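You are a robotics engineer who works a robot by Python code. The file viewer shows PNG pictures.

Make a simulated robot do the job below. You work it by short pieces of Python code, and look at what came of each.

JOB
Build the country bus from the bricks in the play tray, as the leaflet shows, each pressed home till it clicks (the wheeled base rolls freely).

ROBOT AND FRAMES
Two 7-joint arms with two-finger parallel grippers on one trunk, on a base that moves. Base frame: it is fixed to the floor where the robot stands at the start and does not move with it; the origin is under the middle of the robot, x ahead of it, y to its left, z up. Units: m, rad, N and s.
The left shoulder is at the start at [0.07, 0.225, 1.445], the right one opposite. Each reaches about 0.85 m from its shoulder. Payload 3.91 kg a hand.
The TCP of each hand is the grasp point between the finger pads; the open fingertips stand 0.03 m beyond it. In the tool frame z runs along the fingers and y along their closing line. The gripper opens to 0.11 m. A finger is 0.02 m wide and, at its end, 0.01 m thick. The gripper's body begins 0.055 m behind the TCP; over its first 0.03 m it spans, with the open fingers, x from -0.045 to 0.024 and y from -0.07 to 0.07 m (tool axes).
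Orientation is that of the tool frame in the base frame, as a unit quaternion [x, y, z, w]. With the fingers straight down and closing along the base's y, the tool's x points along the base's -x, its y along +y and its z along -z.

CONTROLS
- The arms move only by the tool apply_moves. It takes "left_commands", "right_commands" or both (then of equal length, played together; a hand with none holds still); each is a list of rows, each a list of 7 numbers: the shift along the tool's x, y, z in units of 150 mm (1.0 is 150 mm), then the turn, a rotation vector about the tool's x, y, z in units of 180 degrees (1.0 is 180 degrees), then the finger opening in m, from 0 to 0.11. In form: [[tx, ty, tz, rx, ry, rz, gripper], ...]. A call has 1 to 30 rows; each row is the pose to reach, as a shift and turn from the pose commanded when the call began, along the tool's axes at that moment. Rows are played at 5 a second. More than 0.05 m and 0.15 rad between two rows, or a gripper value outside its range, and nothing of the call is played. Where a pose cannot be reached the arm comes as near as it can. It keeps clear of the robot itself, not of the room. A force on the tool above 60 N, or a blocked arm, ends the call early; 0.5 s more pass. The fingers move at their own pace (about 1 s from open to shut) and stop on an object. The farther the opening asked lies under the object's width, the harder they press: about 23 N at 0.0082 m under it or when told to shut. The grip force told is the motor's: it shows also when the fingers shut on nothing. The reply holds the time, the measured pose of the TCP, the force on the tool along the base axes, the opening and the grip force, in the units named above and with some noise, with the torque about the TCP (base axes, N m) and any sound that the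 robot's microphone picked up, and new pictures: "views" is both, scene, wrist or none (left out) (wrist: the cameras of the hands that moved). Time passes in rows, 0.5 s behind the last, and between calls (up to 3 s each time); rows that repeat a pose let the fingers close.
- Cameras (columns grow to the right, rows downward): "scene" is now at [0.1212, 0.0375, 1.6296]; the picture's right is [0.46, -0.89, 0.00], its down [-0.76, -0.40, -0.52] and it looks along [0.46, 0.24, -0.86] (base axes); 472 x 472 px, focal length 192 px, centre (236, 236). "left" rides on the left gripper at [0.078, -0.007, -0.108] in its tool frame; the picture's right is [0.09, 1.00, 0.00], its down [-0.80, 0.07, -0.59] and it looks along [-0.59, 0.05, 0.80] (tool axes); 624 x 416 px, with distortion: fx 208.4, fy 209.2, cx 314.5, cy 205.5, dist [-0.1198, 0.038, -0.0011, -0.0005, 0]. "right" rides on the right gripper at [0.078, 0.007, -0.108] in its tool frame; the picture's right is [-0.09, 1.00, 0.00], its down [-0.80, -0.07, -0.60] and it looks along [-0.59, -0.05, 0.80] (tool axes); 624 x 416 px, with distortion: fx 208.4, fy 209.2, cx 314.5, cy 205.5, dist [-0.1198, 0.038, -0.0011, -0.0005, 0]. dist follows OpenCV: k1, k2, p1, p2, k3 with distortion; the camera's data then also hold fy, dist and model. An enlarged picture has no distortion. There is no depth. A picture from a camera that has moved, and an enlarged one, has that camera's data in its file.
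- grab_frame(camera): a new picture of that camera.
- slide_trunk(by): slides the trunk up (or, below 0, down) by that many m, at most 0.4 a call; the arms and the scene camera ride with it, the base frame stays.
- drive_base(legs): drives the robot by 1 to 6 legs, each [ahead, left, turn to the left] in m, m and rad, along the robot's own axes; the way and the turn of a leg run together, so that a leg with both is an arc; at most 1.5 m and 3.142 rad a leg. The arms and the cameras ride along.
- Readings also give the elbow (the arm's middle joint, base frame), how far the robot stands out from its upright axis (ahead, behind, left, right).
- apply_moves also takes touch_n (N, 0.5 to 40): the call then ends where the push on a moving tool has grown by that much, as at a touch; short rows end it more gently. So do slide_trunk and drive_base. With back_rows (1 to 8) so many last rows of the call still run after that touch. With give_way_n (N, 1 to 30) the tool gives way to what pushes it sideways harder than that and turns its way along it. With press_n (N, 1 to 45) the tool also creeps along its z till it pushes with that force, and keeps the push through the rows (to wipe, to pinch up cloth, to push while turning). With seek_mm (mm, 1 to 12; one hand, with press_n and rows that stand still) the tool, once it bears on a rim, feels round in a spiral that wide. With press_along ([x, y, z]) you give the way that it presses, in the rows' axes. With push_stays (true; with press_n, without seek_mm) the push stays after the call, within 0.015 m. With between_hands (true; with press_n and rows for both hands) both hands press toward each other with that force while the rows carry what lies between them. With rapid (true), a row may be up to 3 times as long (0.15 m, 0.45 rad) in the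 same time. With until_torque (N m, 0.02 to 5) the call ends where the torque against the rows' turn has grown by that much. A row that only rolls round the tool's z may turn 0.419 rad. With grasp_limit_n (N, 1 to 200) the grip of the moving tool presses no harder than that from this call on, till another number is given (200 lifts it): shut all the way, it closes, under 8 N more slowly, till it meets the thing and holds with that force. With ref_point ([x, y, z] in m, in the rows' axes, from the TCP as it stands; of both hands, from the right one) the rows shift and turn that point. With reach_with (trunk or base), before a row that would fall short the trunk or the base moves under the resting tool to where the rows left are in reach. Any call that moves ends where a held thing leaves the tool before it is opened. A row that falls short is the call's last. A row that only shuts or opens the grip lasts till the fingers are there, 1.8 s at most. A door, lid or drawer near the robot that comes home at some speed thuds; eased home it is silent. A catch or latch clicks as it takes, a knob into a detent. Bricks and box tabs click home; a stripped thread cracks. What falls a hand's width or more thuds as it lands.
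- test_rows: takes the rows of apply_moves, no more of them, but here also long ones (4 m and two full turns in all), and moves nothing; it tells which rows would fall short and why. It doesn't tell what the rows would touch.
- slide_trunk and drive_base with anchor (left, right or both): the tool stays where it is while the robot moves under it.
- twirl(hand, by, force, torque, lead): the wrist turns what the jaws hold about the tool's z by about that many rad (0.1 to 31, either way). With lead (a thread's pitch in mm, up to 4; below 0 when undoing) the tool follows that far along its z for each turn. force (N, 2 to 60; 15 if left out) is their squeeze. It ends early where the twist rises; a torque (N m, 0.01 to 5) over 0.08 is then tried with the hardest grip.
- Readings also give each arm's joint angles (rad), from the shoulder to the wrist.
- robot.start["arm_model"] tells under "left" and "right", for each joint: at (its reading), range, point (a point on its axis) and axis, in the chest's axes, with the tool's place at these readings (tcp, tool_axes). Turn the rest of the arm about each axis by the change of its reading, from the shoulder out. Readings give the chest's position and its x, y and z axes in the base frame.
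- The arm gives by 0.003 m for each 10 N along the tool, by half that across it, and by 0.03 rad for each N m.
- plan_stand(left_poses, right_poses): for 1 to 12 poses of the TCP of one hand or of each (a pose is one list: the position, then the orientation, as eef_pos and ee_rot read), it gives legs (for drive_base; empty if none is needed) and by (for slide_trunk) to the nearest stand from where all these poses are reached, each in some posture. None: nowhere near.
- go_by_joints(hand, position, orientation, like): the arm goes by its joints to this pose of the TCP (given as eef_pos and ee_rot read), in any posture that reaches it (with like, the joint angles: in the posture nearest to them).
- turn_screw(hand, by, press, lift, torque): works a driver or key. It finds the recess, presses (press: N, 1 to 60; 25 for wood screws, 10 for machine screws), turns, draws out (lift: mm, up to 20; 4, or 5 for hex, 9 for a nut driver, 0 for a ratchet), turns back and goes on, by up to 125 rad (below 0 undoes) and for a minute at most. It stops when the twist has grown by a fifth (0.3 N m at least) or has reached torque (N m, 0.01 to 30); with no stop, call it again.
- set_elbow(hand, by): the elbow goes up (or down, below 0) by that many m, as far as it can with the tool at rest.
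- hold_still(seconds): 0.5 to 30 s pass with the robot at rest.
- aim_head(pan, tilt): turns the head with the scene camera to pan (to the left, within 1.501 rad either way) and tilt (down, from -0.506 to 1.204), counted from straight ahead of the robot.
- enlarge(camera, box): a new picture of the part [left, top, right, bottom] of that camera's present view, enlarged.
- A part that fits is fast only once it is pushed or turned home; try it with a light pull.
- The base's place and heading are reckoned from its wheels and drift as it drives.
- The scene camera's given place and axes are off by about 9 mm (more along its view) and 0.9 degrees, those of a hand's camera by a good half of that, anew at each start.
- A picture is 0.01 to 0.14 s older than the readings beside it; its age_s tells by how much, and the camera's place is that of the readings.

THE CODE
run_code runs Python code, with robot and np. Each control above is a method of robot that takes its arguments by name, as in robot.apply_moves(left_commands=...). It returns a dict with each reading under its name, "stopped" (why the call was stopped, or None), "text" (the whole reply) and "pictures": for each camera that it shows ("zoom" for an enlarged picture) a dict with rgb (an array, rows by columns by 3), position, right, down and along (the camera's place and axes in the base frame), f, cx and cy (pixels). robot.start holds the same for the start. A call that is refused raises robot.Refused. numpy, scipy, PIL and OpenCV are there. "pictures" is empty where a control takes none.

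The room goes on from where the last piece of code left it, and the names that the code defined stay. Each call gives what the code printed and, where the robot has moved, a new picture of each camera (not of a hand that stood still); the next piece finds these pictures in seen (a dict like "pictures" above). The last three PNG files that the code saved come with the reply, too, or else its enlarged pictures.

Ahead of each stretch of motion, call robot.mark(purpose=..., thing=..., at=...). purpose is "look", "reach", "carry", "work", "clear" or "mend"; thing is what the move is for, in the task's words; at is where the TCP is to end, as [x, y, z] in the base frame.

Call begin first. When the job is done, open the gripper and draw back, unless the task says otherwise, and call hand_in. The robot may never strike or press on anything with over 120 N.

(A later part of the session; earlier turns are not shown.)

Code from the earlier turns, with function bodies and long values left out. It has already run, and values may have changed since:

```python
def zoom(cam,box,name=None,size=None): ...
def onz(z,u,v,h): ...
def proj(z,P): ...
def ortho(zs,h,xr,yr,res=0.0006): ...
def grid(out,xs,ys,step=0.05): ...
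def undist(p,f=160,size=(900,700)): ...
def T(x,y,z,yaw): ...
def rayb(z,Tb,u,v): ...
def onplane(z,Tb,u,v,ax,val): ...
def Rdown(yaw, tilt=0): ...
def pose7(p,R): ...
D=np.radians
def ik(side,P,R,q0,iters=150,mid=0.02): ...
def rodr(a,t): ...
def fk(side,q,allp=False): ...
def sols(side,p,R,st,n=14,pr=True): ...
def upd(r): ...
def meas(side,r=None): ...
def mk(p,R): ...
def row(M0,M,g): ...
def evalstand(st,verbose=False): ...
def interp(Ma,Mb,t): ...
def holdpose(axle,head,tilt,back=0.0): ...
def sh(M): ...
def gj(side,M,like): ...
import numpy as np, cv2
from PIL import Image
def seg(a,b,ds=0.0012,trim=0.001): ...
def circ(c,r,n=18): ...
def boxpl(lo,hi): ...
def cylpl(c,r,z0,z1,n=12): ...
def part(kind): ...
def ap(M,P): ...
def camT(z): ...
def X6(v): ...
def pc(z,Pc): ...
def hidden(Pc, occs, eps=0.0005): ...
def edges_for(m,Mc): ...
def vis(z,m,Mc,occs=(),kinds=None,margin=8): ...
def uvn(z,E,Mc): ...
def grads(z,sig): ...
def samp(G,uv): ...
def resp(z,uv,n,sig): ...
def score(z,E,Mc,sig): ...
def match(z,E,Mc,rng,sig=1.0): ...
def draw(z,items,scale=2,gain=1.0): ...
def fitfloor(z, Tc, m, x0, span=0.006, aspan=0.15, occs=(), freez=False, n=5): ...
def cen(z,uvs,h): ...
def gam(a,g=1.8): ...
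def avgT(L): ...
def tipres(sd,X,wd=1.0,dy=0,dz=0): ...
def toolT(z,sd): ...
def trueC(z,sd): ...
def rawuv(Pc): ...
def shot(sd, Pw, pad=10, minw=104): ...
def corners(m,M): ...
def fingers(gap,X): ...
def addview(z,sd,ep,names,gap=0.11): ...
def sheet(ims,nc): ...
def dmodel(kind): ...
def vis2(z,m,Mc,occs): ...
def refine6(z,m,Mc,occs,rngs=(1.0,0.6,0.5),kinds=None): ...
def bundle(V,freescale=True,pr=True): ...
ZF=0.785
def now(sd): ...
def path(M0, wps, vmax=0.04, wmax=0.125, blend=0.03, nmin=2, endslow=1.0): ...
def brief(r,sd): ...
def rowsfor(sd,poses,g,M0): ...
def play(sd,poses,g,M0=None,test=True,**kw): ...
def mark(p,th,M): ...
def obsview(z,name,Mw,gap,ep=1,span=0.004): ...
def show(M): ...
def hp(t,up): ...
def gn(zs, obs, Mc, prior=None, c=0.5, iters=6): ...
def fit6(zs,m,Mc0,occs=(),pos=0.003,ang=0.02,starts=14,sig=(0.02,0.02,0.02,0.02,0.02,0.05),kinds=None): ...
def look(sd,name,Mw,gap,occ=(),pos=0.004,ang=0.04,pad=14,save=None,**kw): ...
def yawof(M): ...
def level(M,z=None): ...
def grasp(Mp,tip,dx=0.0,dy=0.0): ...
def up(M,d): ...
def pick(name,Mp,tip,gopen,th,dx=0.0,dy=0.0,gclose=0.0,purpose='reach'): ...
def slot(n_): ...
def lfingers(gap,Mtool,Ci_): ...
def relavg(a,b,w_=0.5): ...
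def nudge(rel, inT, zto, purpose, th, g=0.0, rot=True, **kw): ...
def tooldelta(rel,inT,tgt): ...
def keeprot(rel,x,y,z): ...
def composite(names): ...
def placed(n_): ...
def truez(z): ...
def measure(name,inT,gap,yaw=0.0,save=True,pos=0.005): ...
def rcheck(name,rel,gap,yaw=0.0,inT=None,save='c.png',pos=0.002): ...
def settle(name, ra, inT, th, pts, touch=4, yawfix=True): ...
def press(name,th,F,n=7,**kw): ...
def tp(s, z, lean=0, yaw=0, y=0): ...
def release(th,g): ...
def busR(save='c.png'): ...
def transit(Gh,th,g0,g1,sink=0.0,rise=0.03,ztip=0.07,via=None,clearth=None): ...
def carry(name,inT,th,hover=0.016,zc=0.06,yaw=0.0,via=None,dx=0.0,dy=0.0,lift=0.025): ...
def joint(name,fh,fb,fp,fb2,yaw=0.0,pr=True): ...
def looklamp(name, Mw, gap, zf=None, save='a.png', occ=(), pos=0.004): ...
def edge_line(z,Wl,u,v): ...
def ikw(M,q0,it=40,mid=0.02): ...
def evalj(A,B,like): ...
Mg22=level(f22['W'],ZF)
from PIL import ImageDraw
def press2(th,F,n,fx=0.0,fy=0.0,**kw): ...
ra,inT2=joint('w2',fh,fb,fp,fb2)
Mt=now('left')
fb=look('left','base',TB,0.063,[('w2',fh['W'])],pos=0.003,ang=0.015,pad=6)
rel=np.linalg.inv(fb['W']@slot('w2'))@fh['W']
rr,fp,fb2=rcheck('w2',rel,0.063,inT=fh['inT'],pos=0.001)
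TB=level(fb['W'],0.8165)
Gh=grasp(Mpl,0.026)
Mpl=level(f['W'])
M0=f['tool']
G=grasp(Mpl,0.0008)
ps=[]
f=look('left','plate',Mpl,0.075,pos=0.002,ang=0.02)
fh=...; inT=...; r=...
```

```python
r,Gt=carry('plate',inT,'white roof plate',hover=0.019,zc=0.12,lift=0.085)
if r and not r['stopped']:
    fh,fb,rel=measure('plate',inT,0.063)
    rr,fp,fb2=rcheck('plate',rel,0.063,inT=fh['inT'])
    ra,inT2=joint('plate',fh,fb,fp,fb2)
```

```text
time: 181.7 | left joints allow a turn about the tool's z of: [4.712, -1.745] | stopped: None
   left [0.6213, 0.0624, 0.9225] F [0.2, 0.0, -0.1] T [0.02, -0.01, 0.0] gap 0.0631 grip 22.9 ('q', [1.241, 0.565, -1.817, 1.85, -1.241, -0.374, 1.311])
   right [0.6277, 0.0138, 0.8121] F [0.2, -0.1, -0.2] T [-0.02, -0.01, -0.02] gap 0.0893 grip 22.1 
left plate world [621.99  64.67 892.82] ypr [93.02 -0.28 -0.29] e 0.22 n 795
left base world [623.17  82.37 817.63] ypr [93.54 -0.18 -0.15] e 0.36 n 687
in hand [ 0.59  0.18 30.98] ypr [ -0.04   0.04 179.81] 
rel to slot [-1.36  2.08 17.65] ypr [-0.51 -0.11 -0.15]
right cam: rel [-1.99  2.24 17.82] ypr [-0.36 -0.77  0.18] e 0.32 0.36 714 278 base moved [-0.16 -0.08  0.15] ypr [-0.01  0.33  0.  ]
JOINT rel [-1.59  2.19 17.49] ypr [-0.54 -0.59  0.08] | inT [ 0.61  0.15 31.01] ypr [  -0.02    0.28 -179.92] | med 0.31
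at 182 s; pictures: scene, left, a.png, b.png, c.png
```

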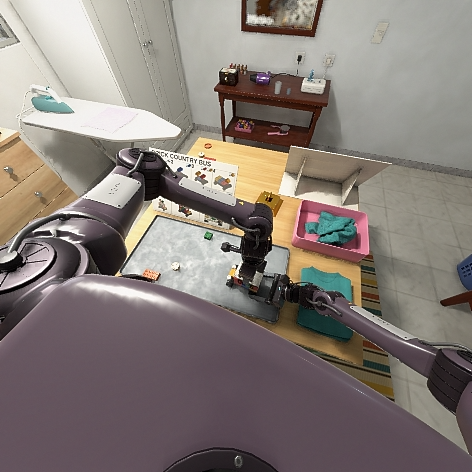

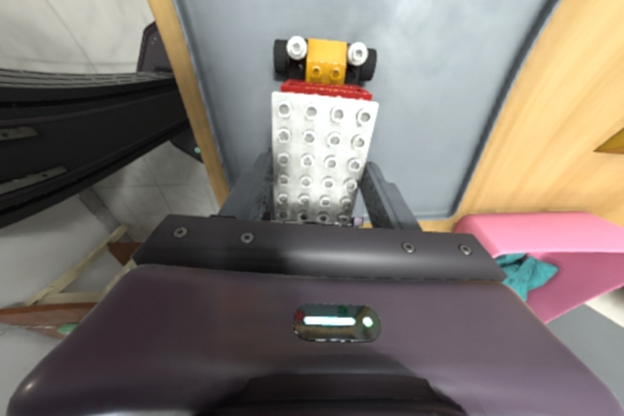

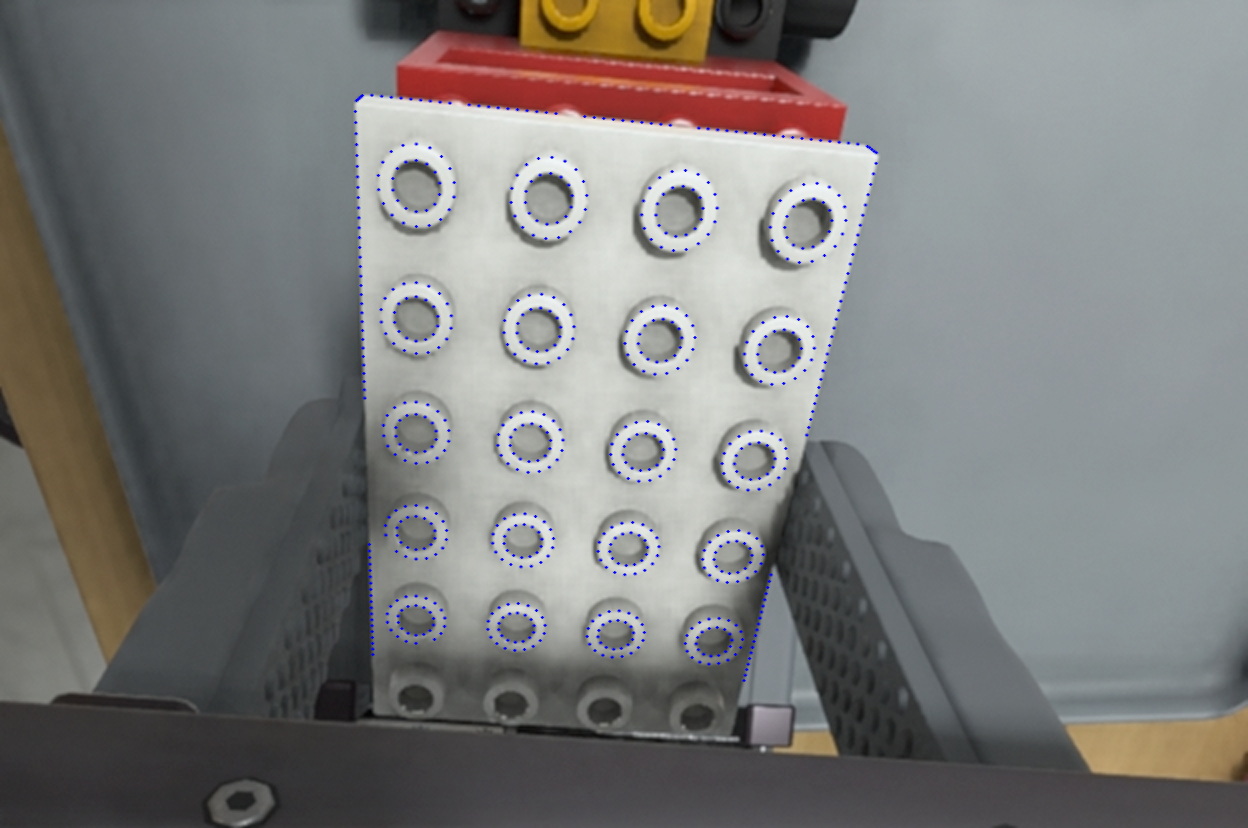

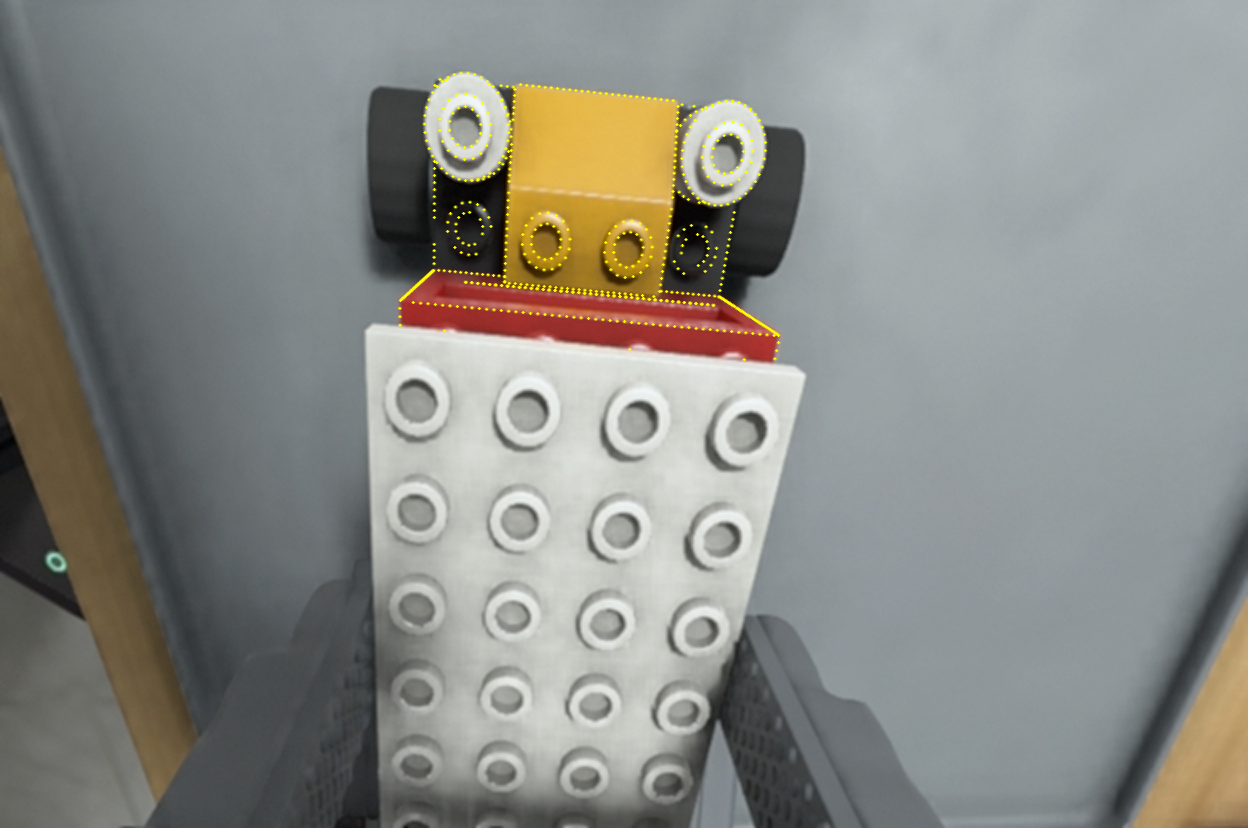

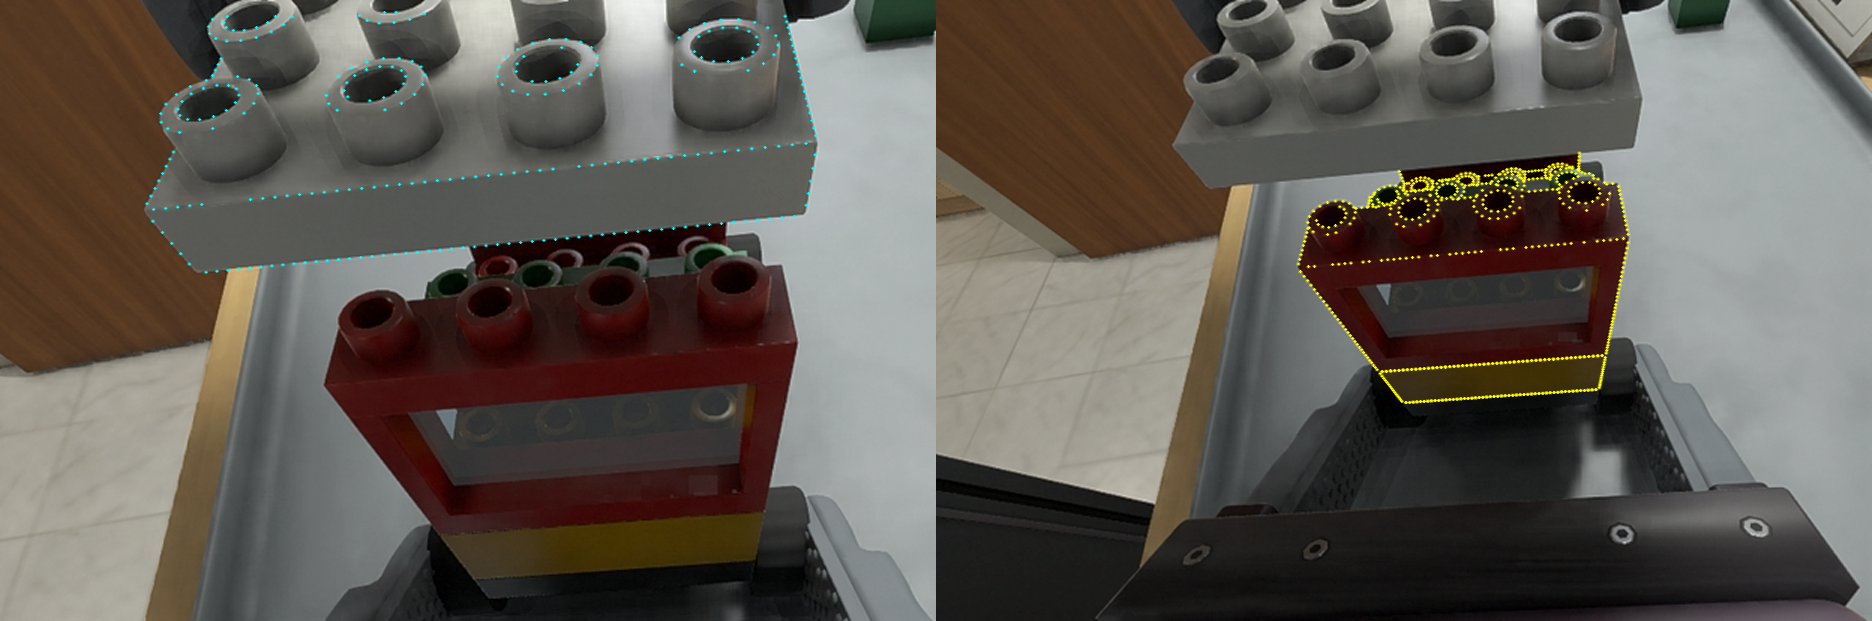

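```python
r=settle('plate',ra,inT2,'white roof plate',[(0.0,0,0.013),(0.0003,-0.0002,0.009),(0.0003,-0.0002,0.006),(0.0003,-0.0001,0.004),(0.0003,0,0.002),(0.0003,0,-0.001)],touch=3.5)
TB=level(fb['W'],0.8165)
fh,fb,rel=measure('plate',inT2,0.063,save=False,pos=0.003)
rr,fp,fb2=rcheck('plate',rel,0.063,inT=fh['inT'])
ra,inT2=joint('plate',fh,fb,fp,fb2)
```

```text
time: 183.6 | left joints allow a turn about the tool's z of: [4.538, -1.745] | stopped in row 6 (left hand): the force on the tool changed by as much as was asked; the commanded pose now lies on the row's line, as far along as the tool got | stopped: stopped in row 6 (left hand): the force on the tool changed by as much as was asked; the commanded pose now lies on the row's line, as far along as the tool got
   left [0.6237, 0.066, 0.9087] F [0.2, -1.7, 0.0] T [-0.09, -0.01, 0.04] gap 0.0631 grip 22.9 ('q', [1.213, 0.578, -1.827, 1.826, -1.194, -0.396, 1.272])
   right [0.6274, 0.0141, 0.8121] F [-0.2, 1.0, 0.4] T [-0.02, -0.08, -0.05] gap 0.0893 grip 21.3 
left plate world [625.39  66.62 877.44] ypr [93.6   0.31 -0.63] e 0.23 n 797
left base world [624.58  82.01 817.28] ypr [93.53  0.18 -0.08] e 0.37 n 685
in hand [ 0.58  0.17 31.  ] ypr [ -0.05   0.12 179.83] 
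rel to slot [0.41 0.05 2.51] ypr [ 0.07  0.13 -0.55]
right cam: rel [-0.03 -0.08  3.37] ypr [-0.01 -0.48 -0.36] e 0.19 0.29 355 625 base moved [-0.25  0.02 -0.19] ypr [0.01 0.64 0.01]
JOINT rel [ 0.43 -0.    2.74] ypr [ 0.07 -0.16 -0.37] | inT [ 0.63  0.16 30.98] ypr [ -0.04   0.35 179.93] | med 0.29
at 184 s; pictures: scene, left, c.png
```

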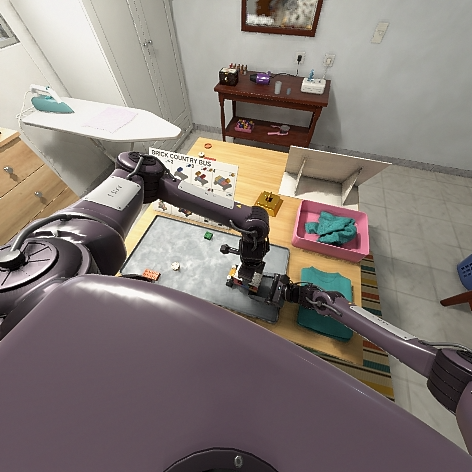

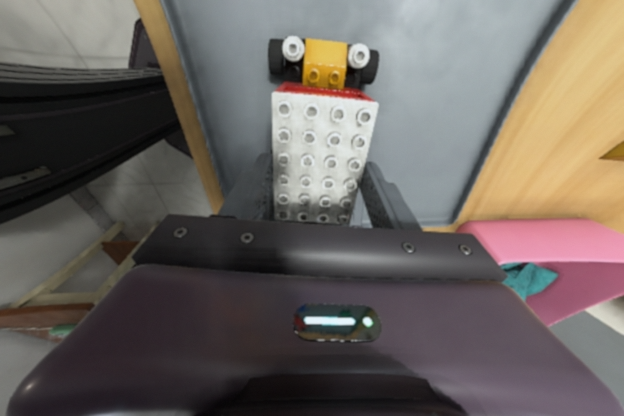

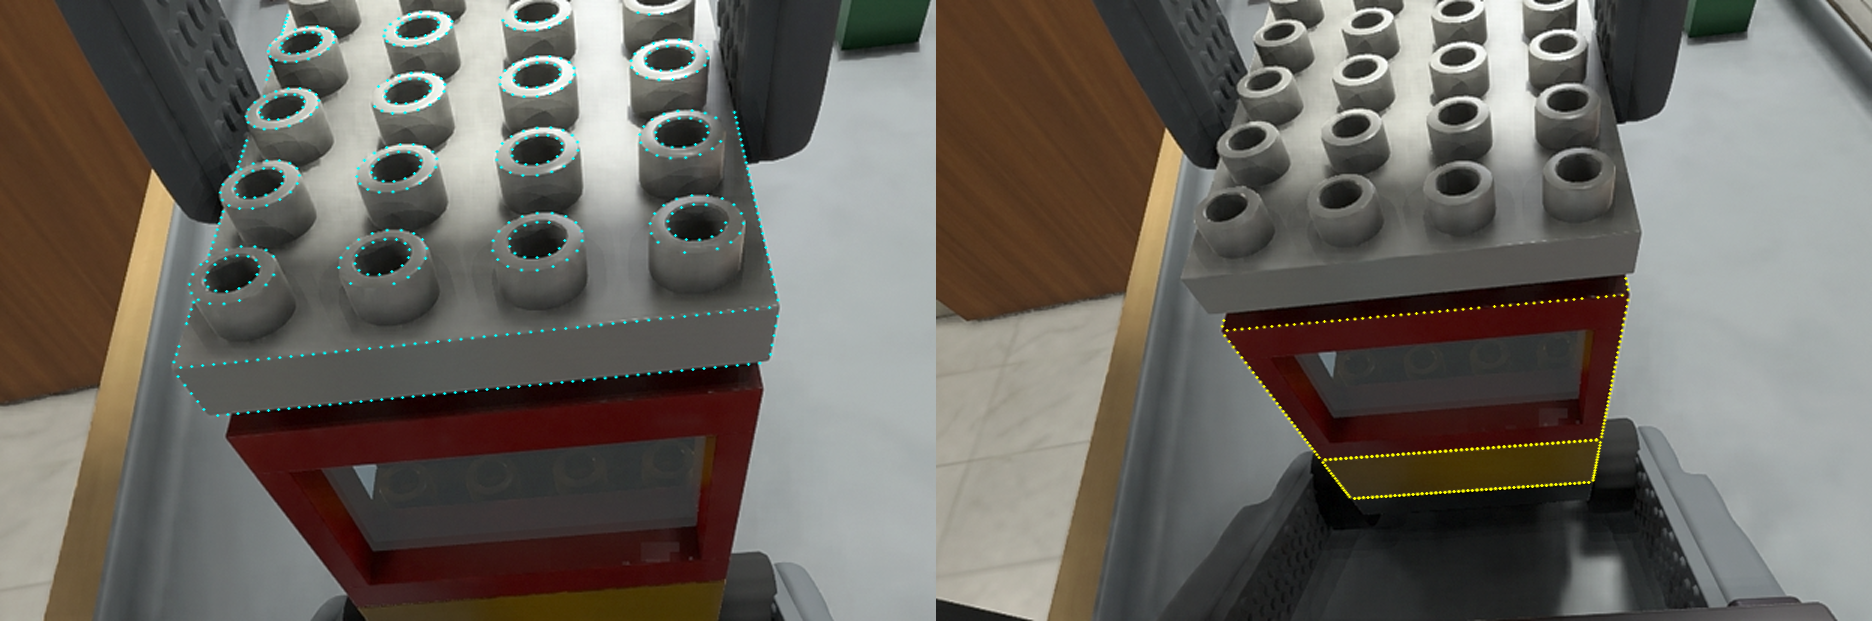

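```python
r=press2('white roof plate',32,8,fx=0.001,fy=-0.0007)
fh,fb,rel=measure('plate',inT2,0.063,save=True,pos=0.003)
rr,fp,fb2=rcheck('plate',rel,0.063,inT=fh['inT'])
ra,inT3=joint('plate',fh,fb,fp,fb2)
```

```text
time: 185.4 | left joints allow a turn about the tool's z of: [4.538, -1.92] | heard: click | stopped: None
   left [0.6243, 0.0663, 0.9003] F [-2.4, 1.0, 26.6] T [0.03, 0.07, 0.09] gap 0.0633 grip 22.9 ('q', [1.197, 0.564, -1.831, 1.794, -1.18, -0.398, 1.253])
   right [0.6276, 0.0137, 0.8116] F [1.2, 1.1, -0.2] T [-0.05, 0.0, -0.06] gap 0.0893 grip 22.1 
left plate world [624.13  66.52 873.75] ypr [93.59 -0.05 -0.31] e 0.24 n 796
left base world [623.28  82.16 816.84] ypr [93.51 -0.24 -0.08] e 0.42 n 619
in hand [ 0.72  0.24 27.52] ypr [   0.      0.29 -179.95] 
rel to slot [ 0.58  0.03 -0.62] ypr [ 0.08  0.2  -0.24]
right cam: rel [-0.03 -0.08  0.22] ypr [ 0.01 -0.67  0.03] e 0.15 0.28 352 722 base moved [-0.32  0.03  0.03] ypr [0.01 0.37 0.06]
JOINT rel [ 0.43  0.   -0.43] ypr [ 0.08 -0.34  0.01] | inT [ 0.78  0.22 27.48] ypr [   0.02    0.53 -179.79] | med 0.3
at 185 s; pictures: scene, left, a.png, b.png, c.png
```

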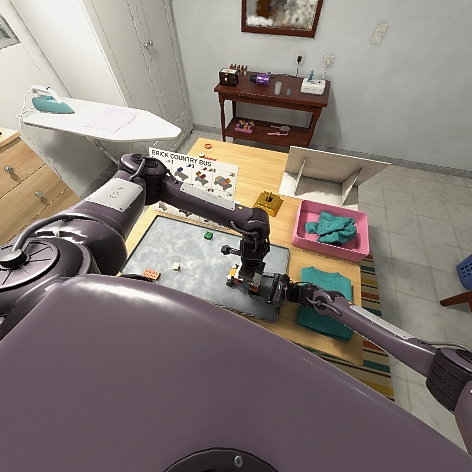

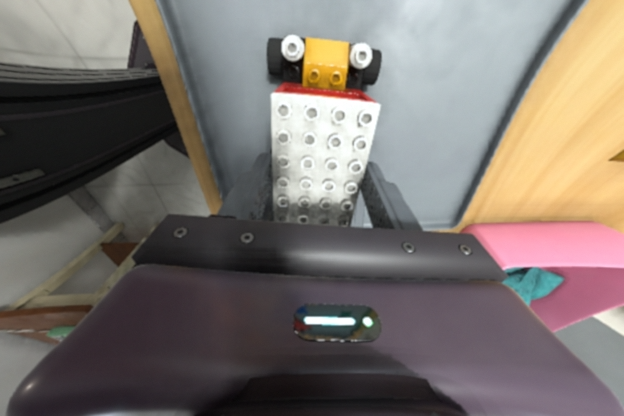

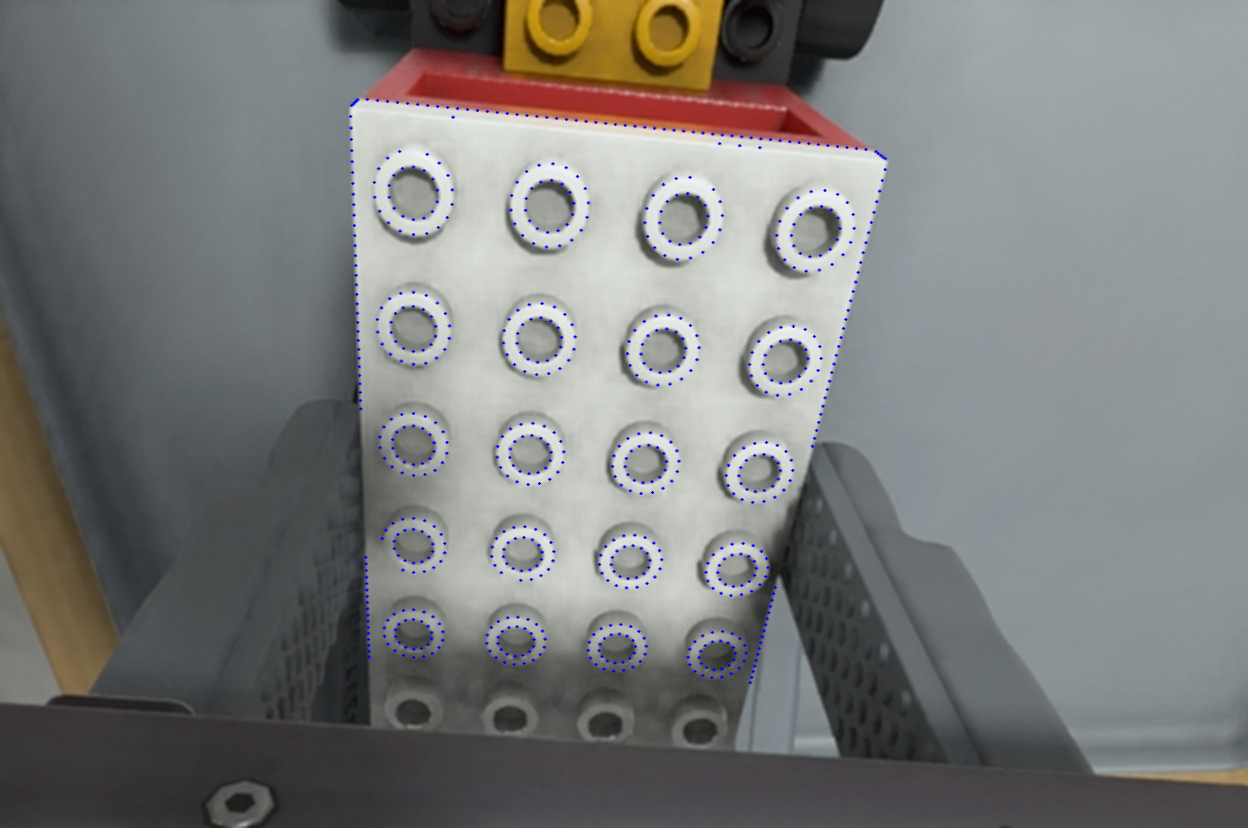

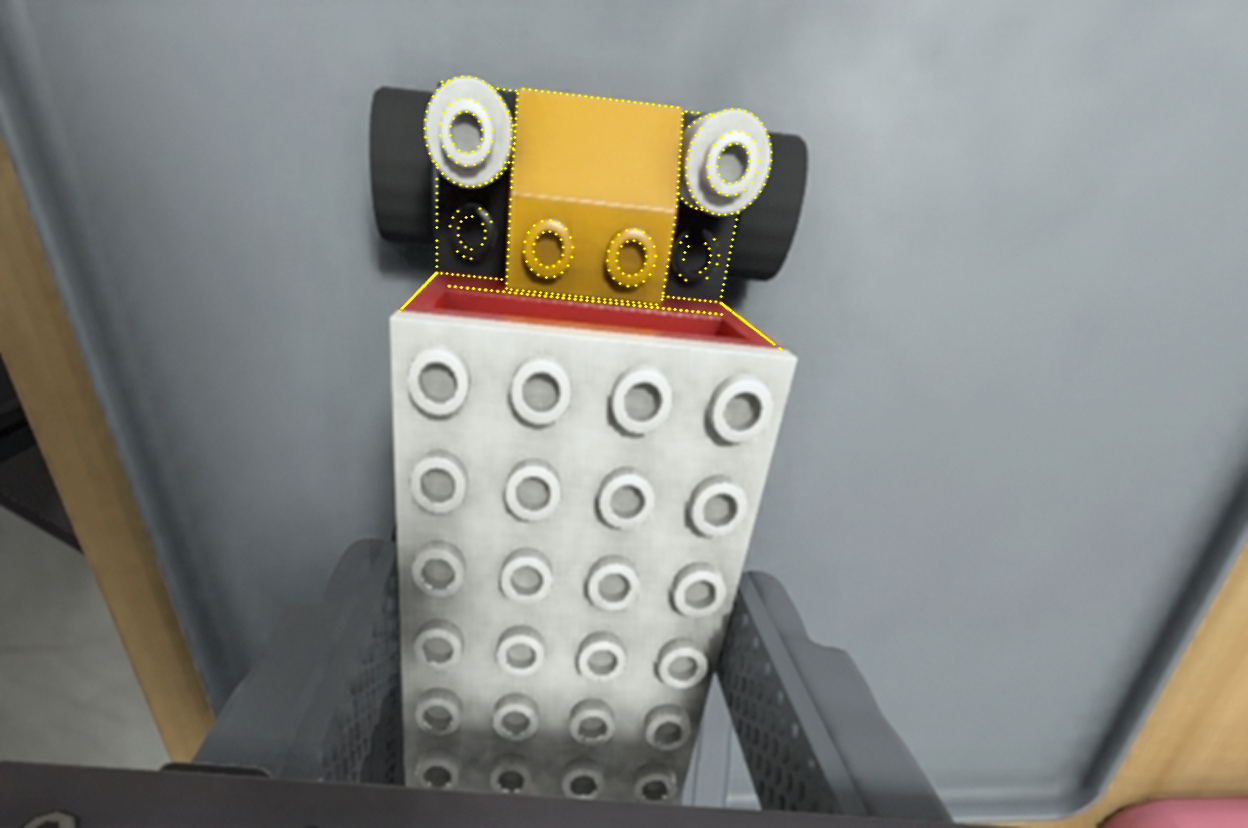

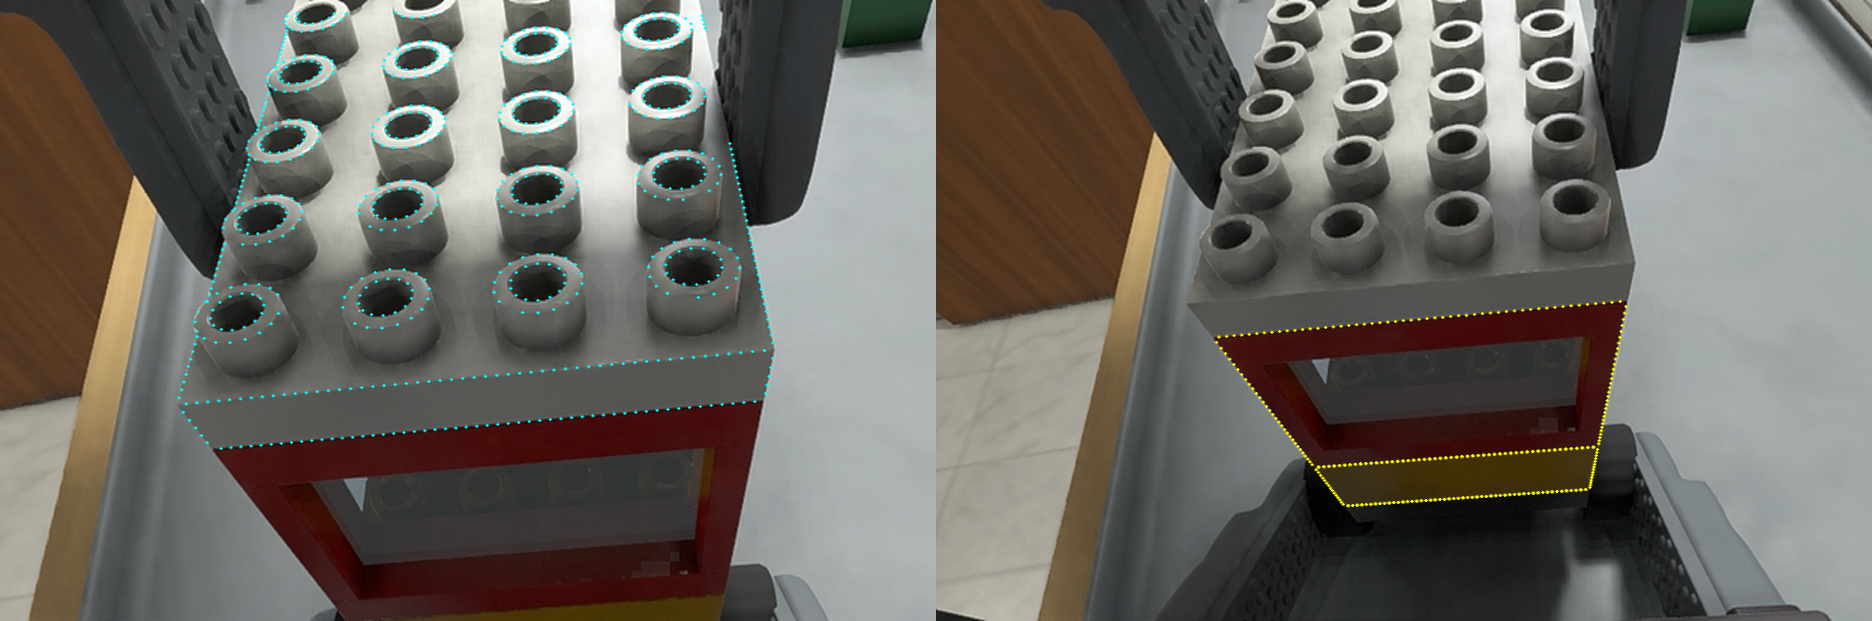

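```python
placed('plate');TB=level(fb['W'],0.8165)
z=zoom('right',[370,0,550,120]);z['sd']='right';Tc=trueC(z,'right');k=1248/z['rgb'].shape[1]
im=Image.fromarray(z['rgb']).resize((1248,832),Image.LANCZOS);d=ImageDraw.Draw(im)
Mq=T(Mg22[0,3],Mg22[1,3],ZF,D(93.4))
P=np.array([[a,b,0.0085] for a in(-0.01,0.01) for b in(-0.021,-0.031)]+[[a,b,0] for a in(-0.016,0.016) for b in(-0.016,0.016)])
for uv in pc(z,ap(np.linalg.inv(Tc)@Mq,P))*k: d.ellipse([uv[0]-4,uv[1]-4,uv[0]+4,uv[1]+4],fill=(255,255,0))
im.save('a.png')
z=zoom('scene',[185,212,233,260],'b.png',1000)
print(z['position'],z['f'],z['rgb'].shape)
```

```text
[ 0.3719 -0.0039  1.5501] 1886.6 (472, 472, 3)
at 185 s; pictures: a.png, b.png
```

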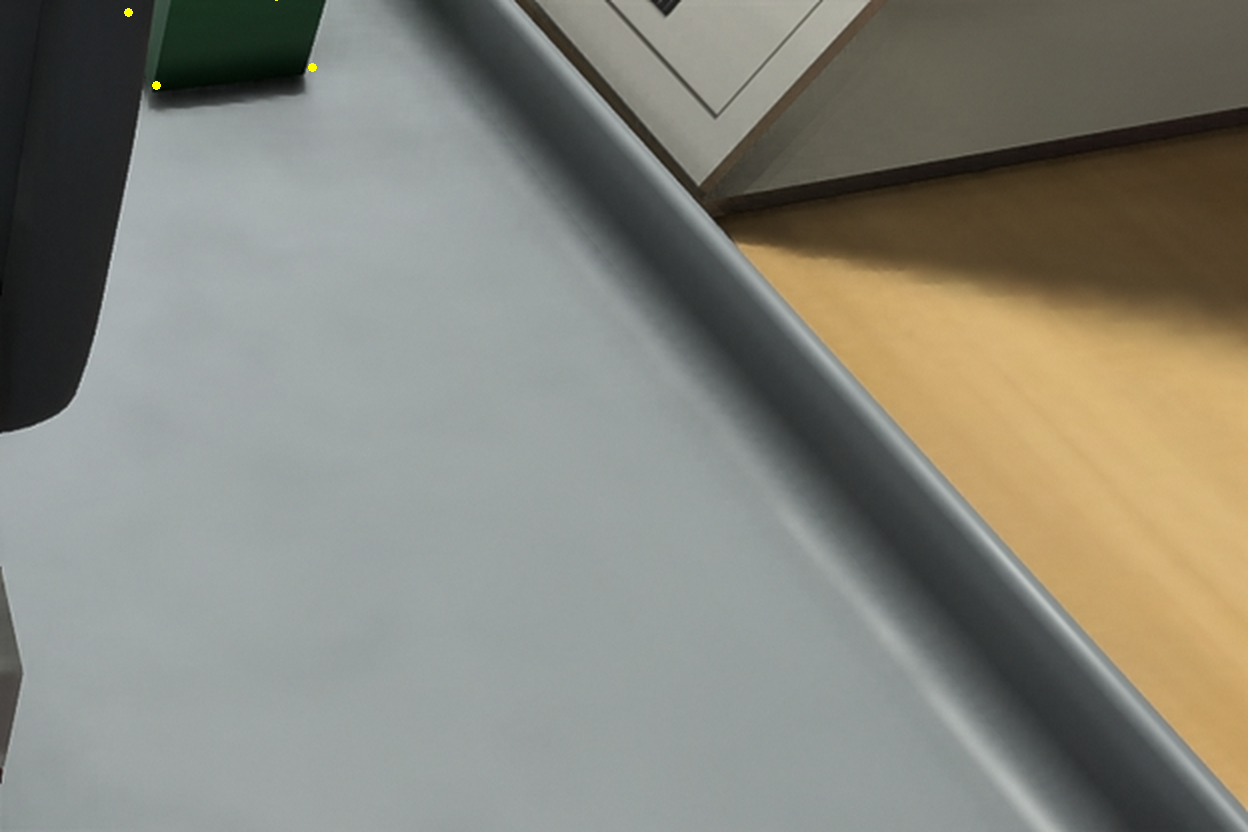

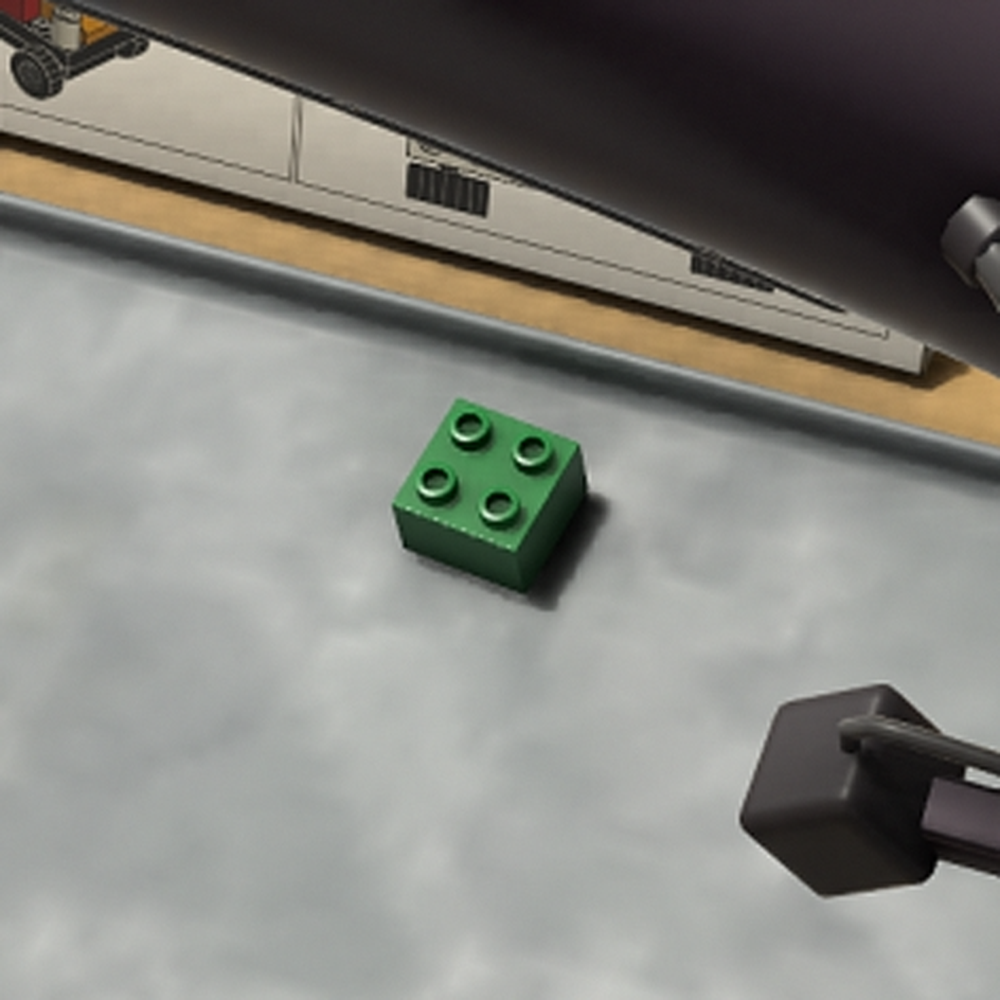

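```python
r=release('white roof plate',0.075)
Mg22=T(Mg22[0,3],Mg22[1,3],ZF,D(93.4))
Gh=grasp(Mg22,0.036)
r=transit(Gh,'green 2x2 brick',0.075,0.044,sink=0.011,rise=0.03)
if r and not r['stopped']:
    f=look('left','g22',Mg22,0.044,pos=0.005,ang=0.04,save='a.png');print(show(f['inT']))
    busR()
    z=zoom('scene',[220,258,272,310],'b.png',1000)
```

```text
time: 186.8 | left joints allow a turn about the tool's z of: [4.538, -1.745] | stopped: None
   left [0.6261, 0.0648, 0.9011] F [0.3, -0.1, 0.6] T [0.01, -0.01, -0.01] gap 0.0749 grip 0.2 ('q', [1.196, 0.569, -1.829, 1.801, -1.178, -0.401, 1.253])
   right [0.6275, 0.0138, 0.8122] F [0.6, -0.4, 0.4] T [-0.01, -0.03, -0.04] gap 0.0893 grip 21.8 
time: 189.4 | left joints allow a turn about the tool's z of: [3.665, -2.793] | stopped: None
   left [0.7363, 0.3349, 0.8508] F [0.0, 0.1, 1.1] T [-0.02, -0.03, 0.0] gap 0.044 grip 0.0 ('q', [1.225, 0.869, -1.941, 1.23, -0.916, -0.007, 0.461])
   right [0.6265, 0.0146, 0.8111] F [-0.4, 0.9, 0.3] T [-0.01, -0.07, 0.0] gap 0.0893 grip 22.2 
left g22 world [741.91 328.1  782.22] ypr [93.61  0.22 -0.01] e 0.23 n 289
[-6.34  3.59 68.53] ypr [ -0.18  -0.22 179.71]
bus from right: e 0.23 1039 moved [-0.03  0.02  0.3 ] ypr [0.03 0.06 0.11]
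at 189 s; pictures: scene, left, a.png, c.png, b.png
```

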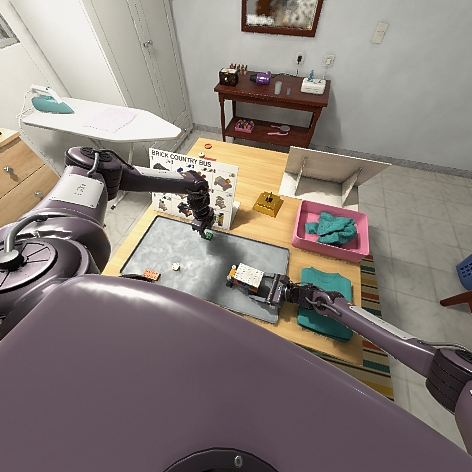

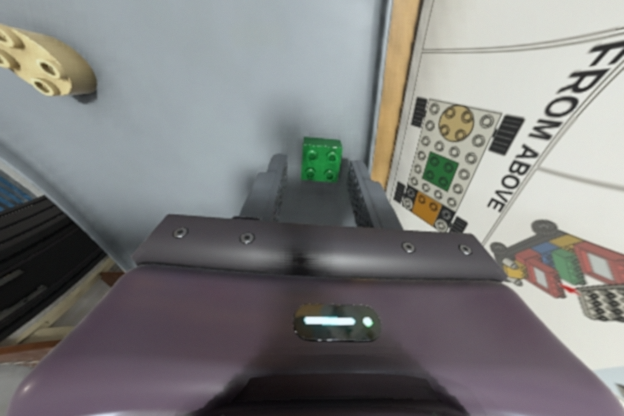

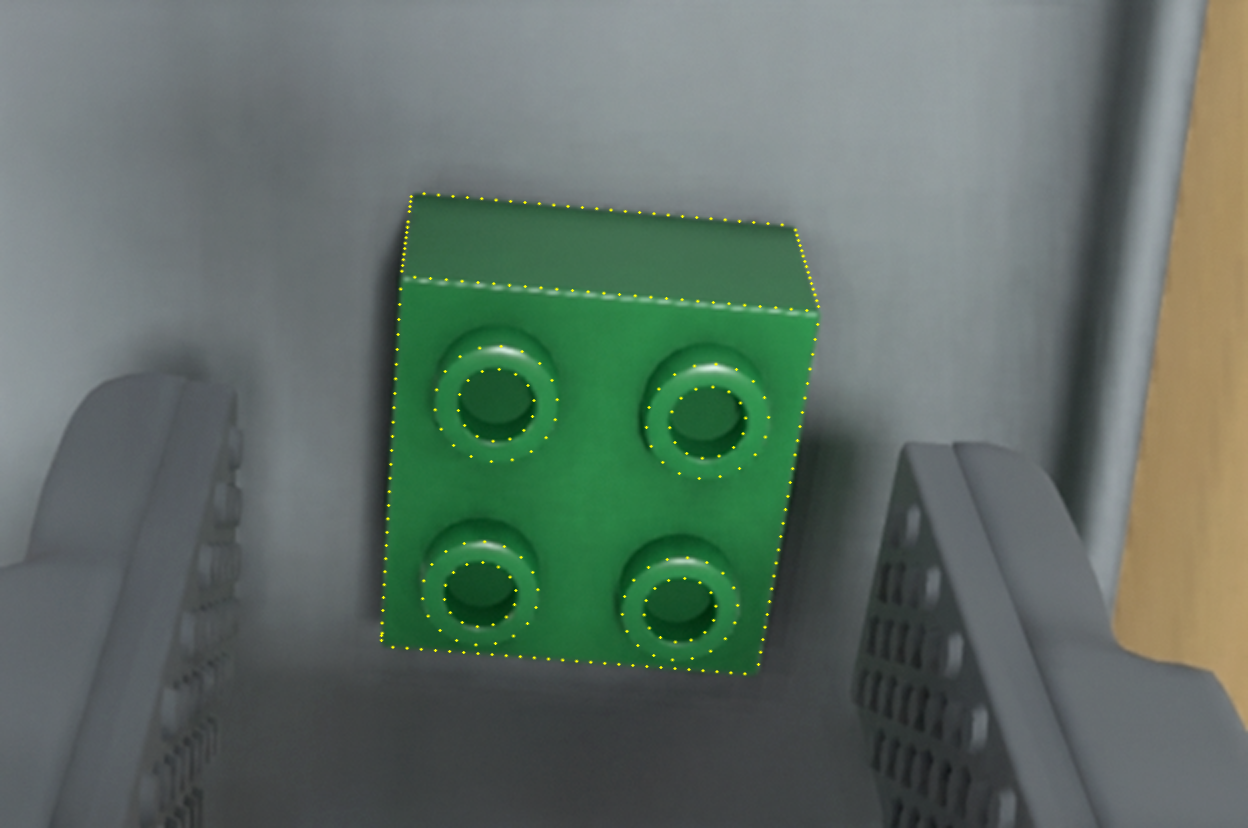

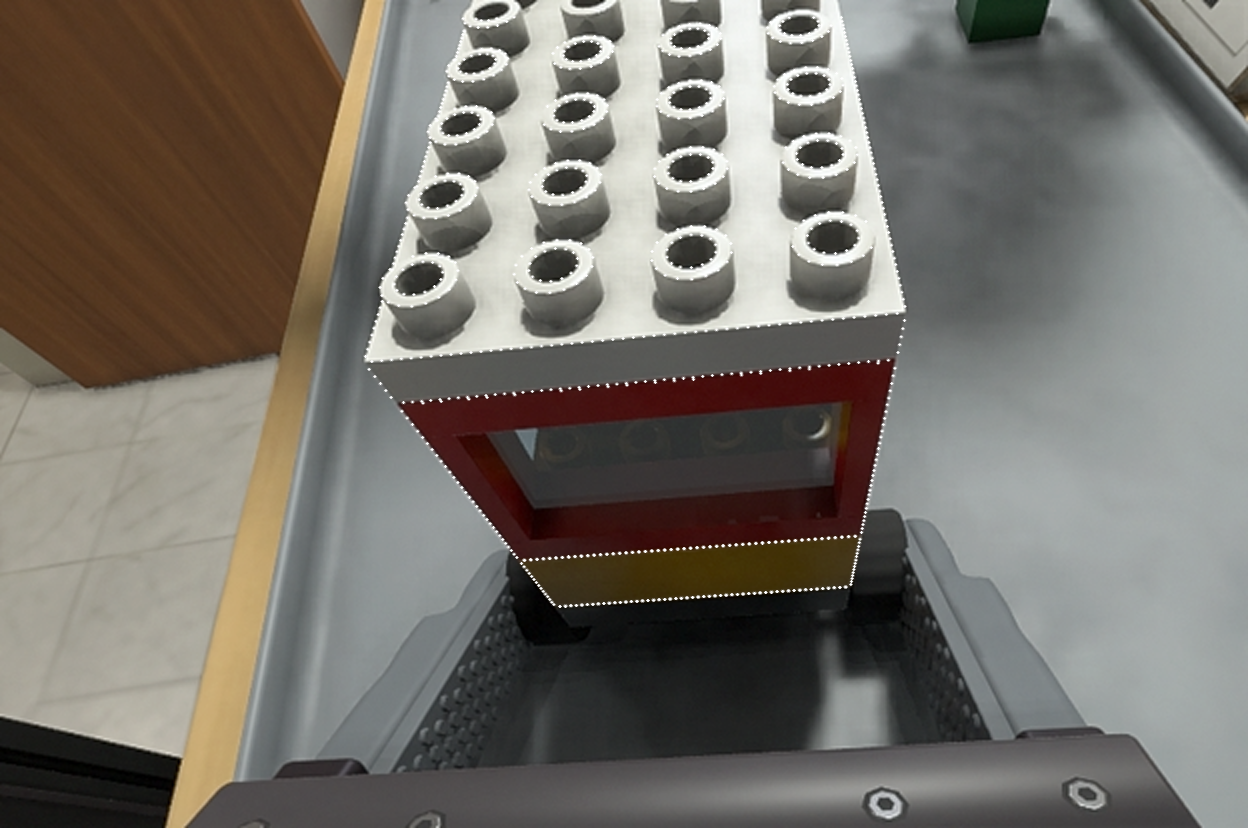

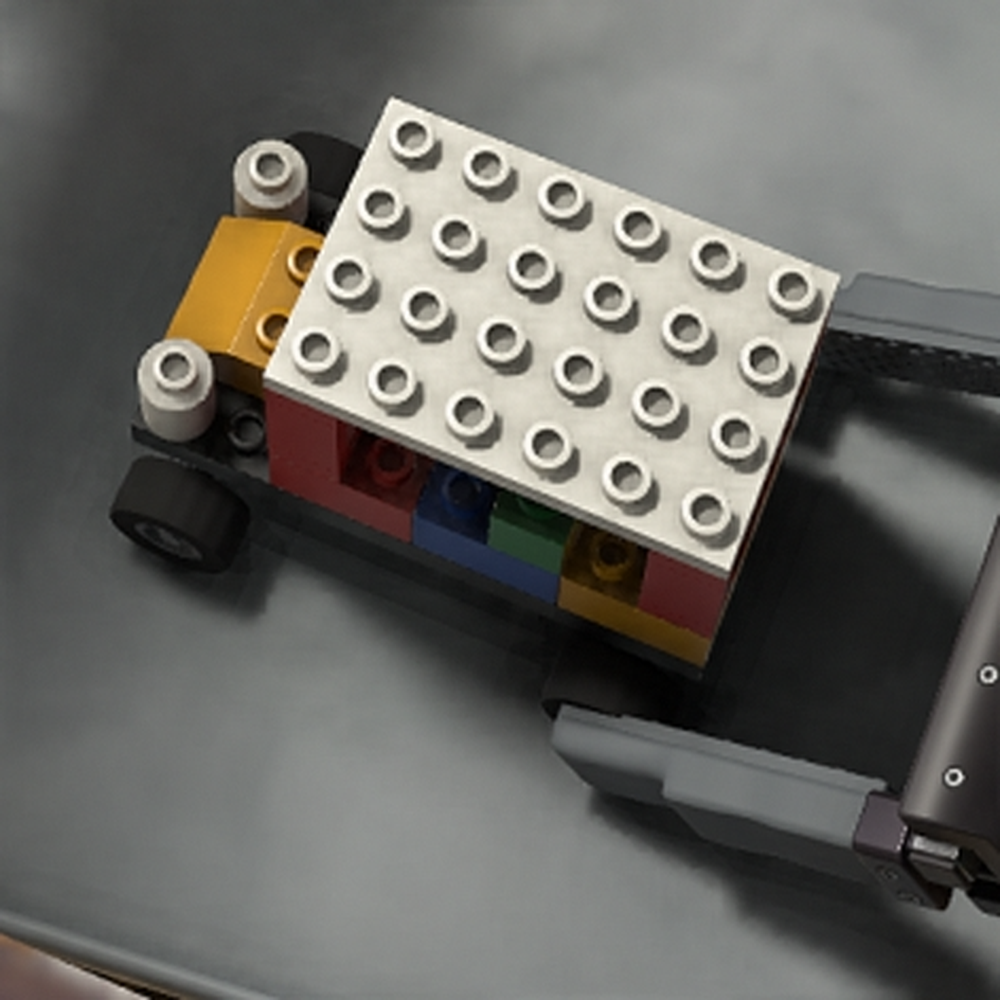

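```python
Mg22=level(f['W'])
r,G=pick('g22',Mg22,0.0088,0.042,'green 2x2 brick')
Mt=now('left');print(show(Mt),show(G))
fh=look('left','g22',Mg22,0.031,pos=0.002,ang=0.02,save='a.png');inT=fh['inT'];print(show(inT))
```

```text
time: 191.2 | left joints allow a turn about the tool's z of: [3.665, -2.793] | stopped: None
   left [0.7419, 0.3286, 0.822] F [0.0, -0.5, -0.5] T [0.02, 0.03, -0.01] gap 0.0418 grip 0.1 ('q', [1.161, 0.787, -1.943, 1.115, -0.867, 0.01, 0.452])
   right [0.6265, 0.0146, 0.8111] F [0.1, -0.5, 1.2] T [-0.02, 0.0, 0.01] gap 0.0893 grip 22.1 
time: 192.1 | left joints allow a turn about the tool's z of: [3.665, -2.793] | stopped: None
   left [0.7419, 0.3286, 0.822] F [-0.4, -0.8, -0.7] T [0.0, 0.0, 0.0] gap 0.0306 grip 23.2 ('q', [1.159, 0.792, -1.941, 1.121, -0.86, 0.01, 0.45])
   right [0.6265, 0.0146, 0.8111] F [0.1, 0.5, 0.1] T [-0.02, 0.0, 0.02] gap 0.0893 grip 21.6 
[743.63 327.72 821.58] ypr [ 93.66   0.06 179.95] [741.91 328.1  821.02] ypr [  93.61    0.   -180.  ]
left g22 world [743.74 328.28 783.94] ypr [93.69  0.25 -0.07] e 0.25 n 248
[ 0.6   0.11 37.64] ypr [ -0.03  -0.2  179.97]
at 192 s; pictures: scene, left, a.png
```

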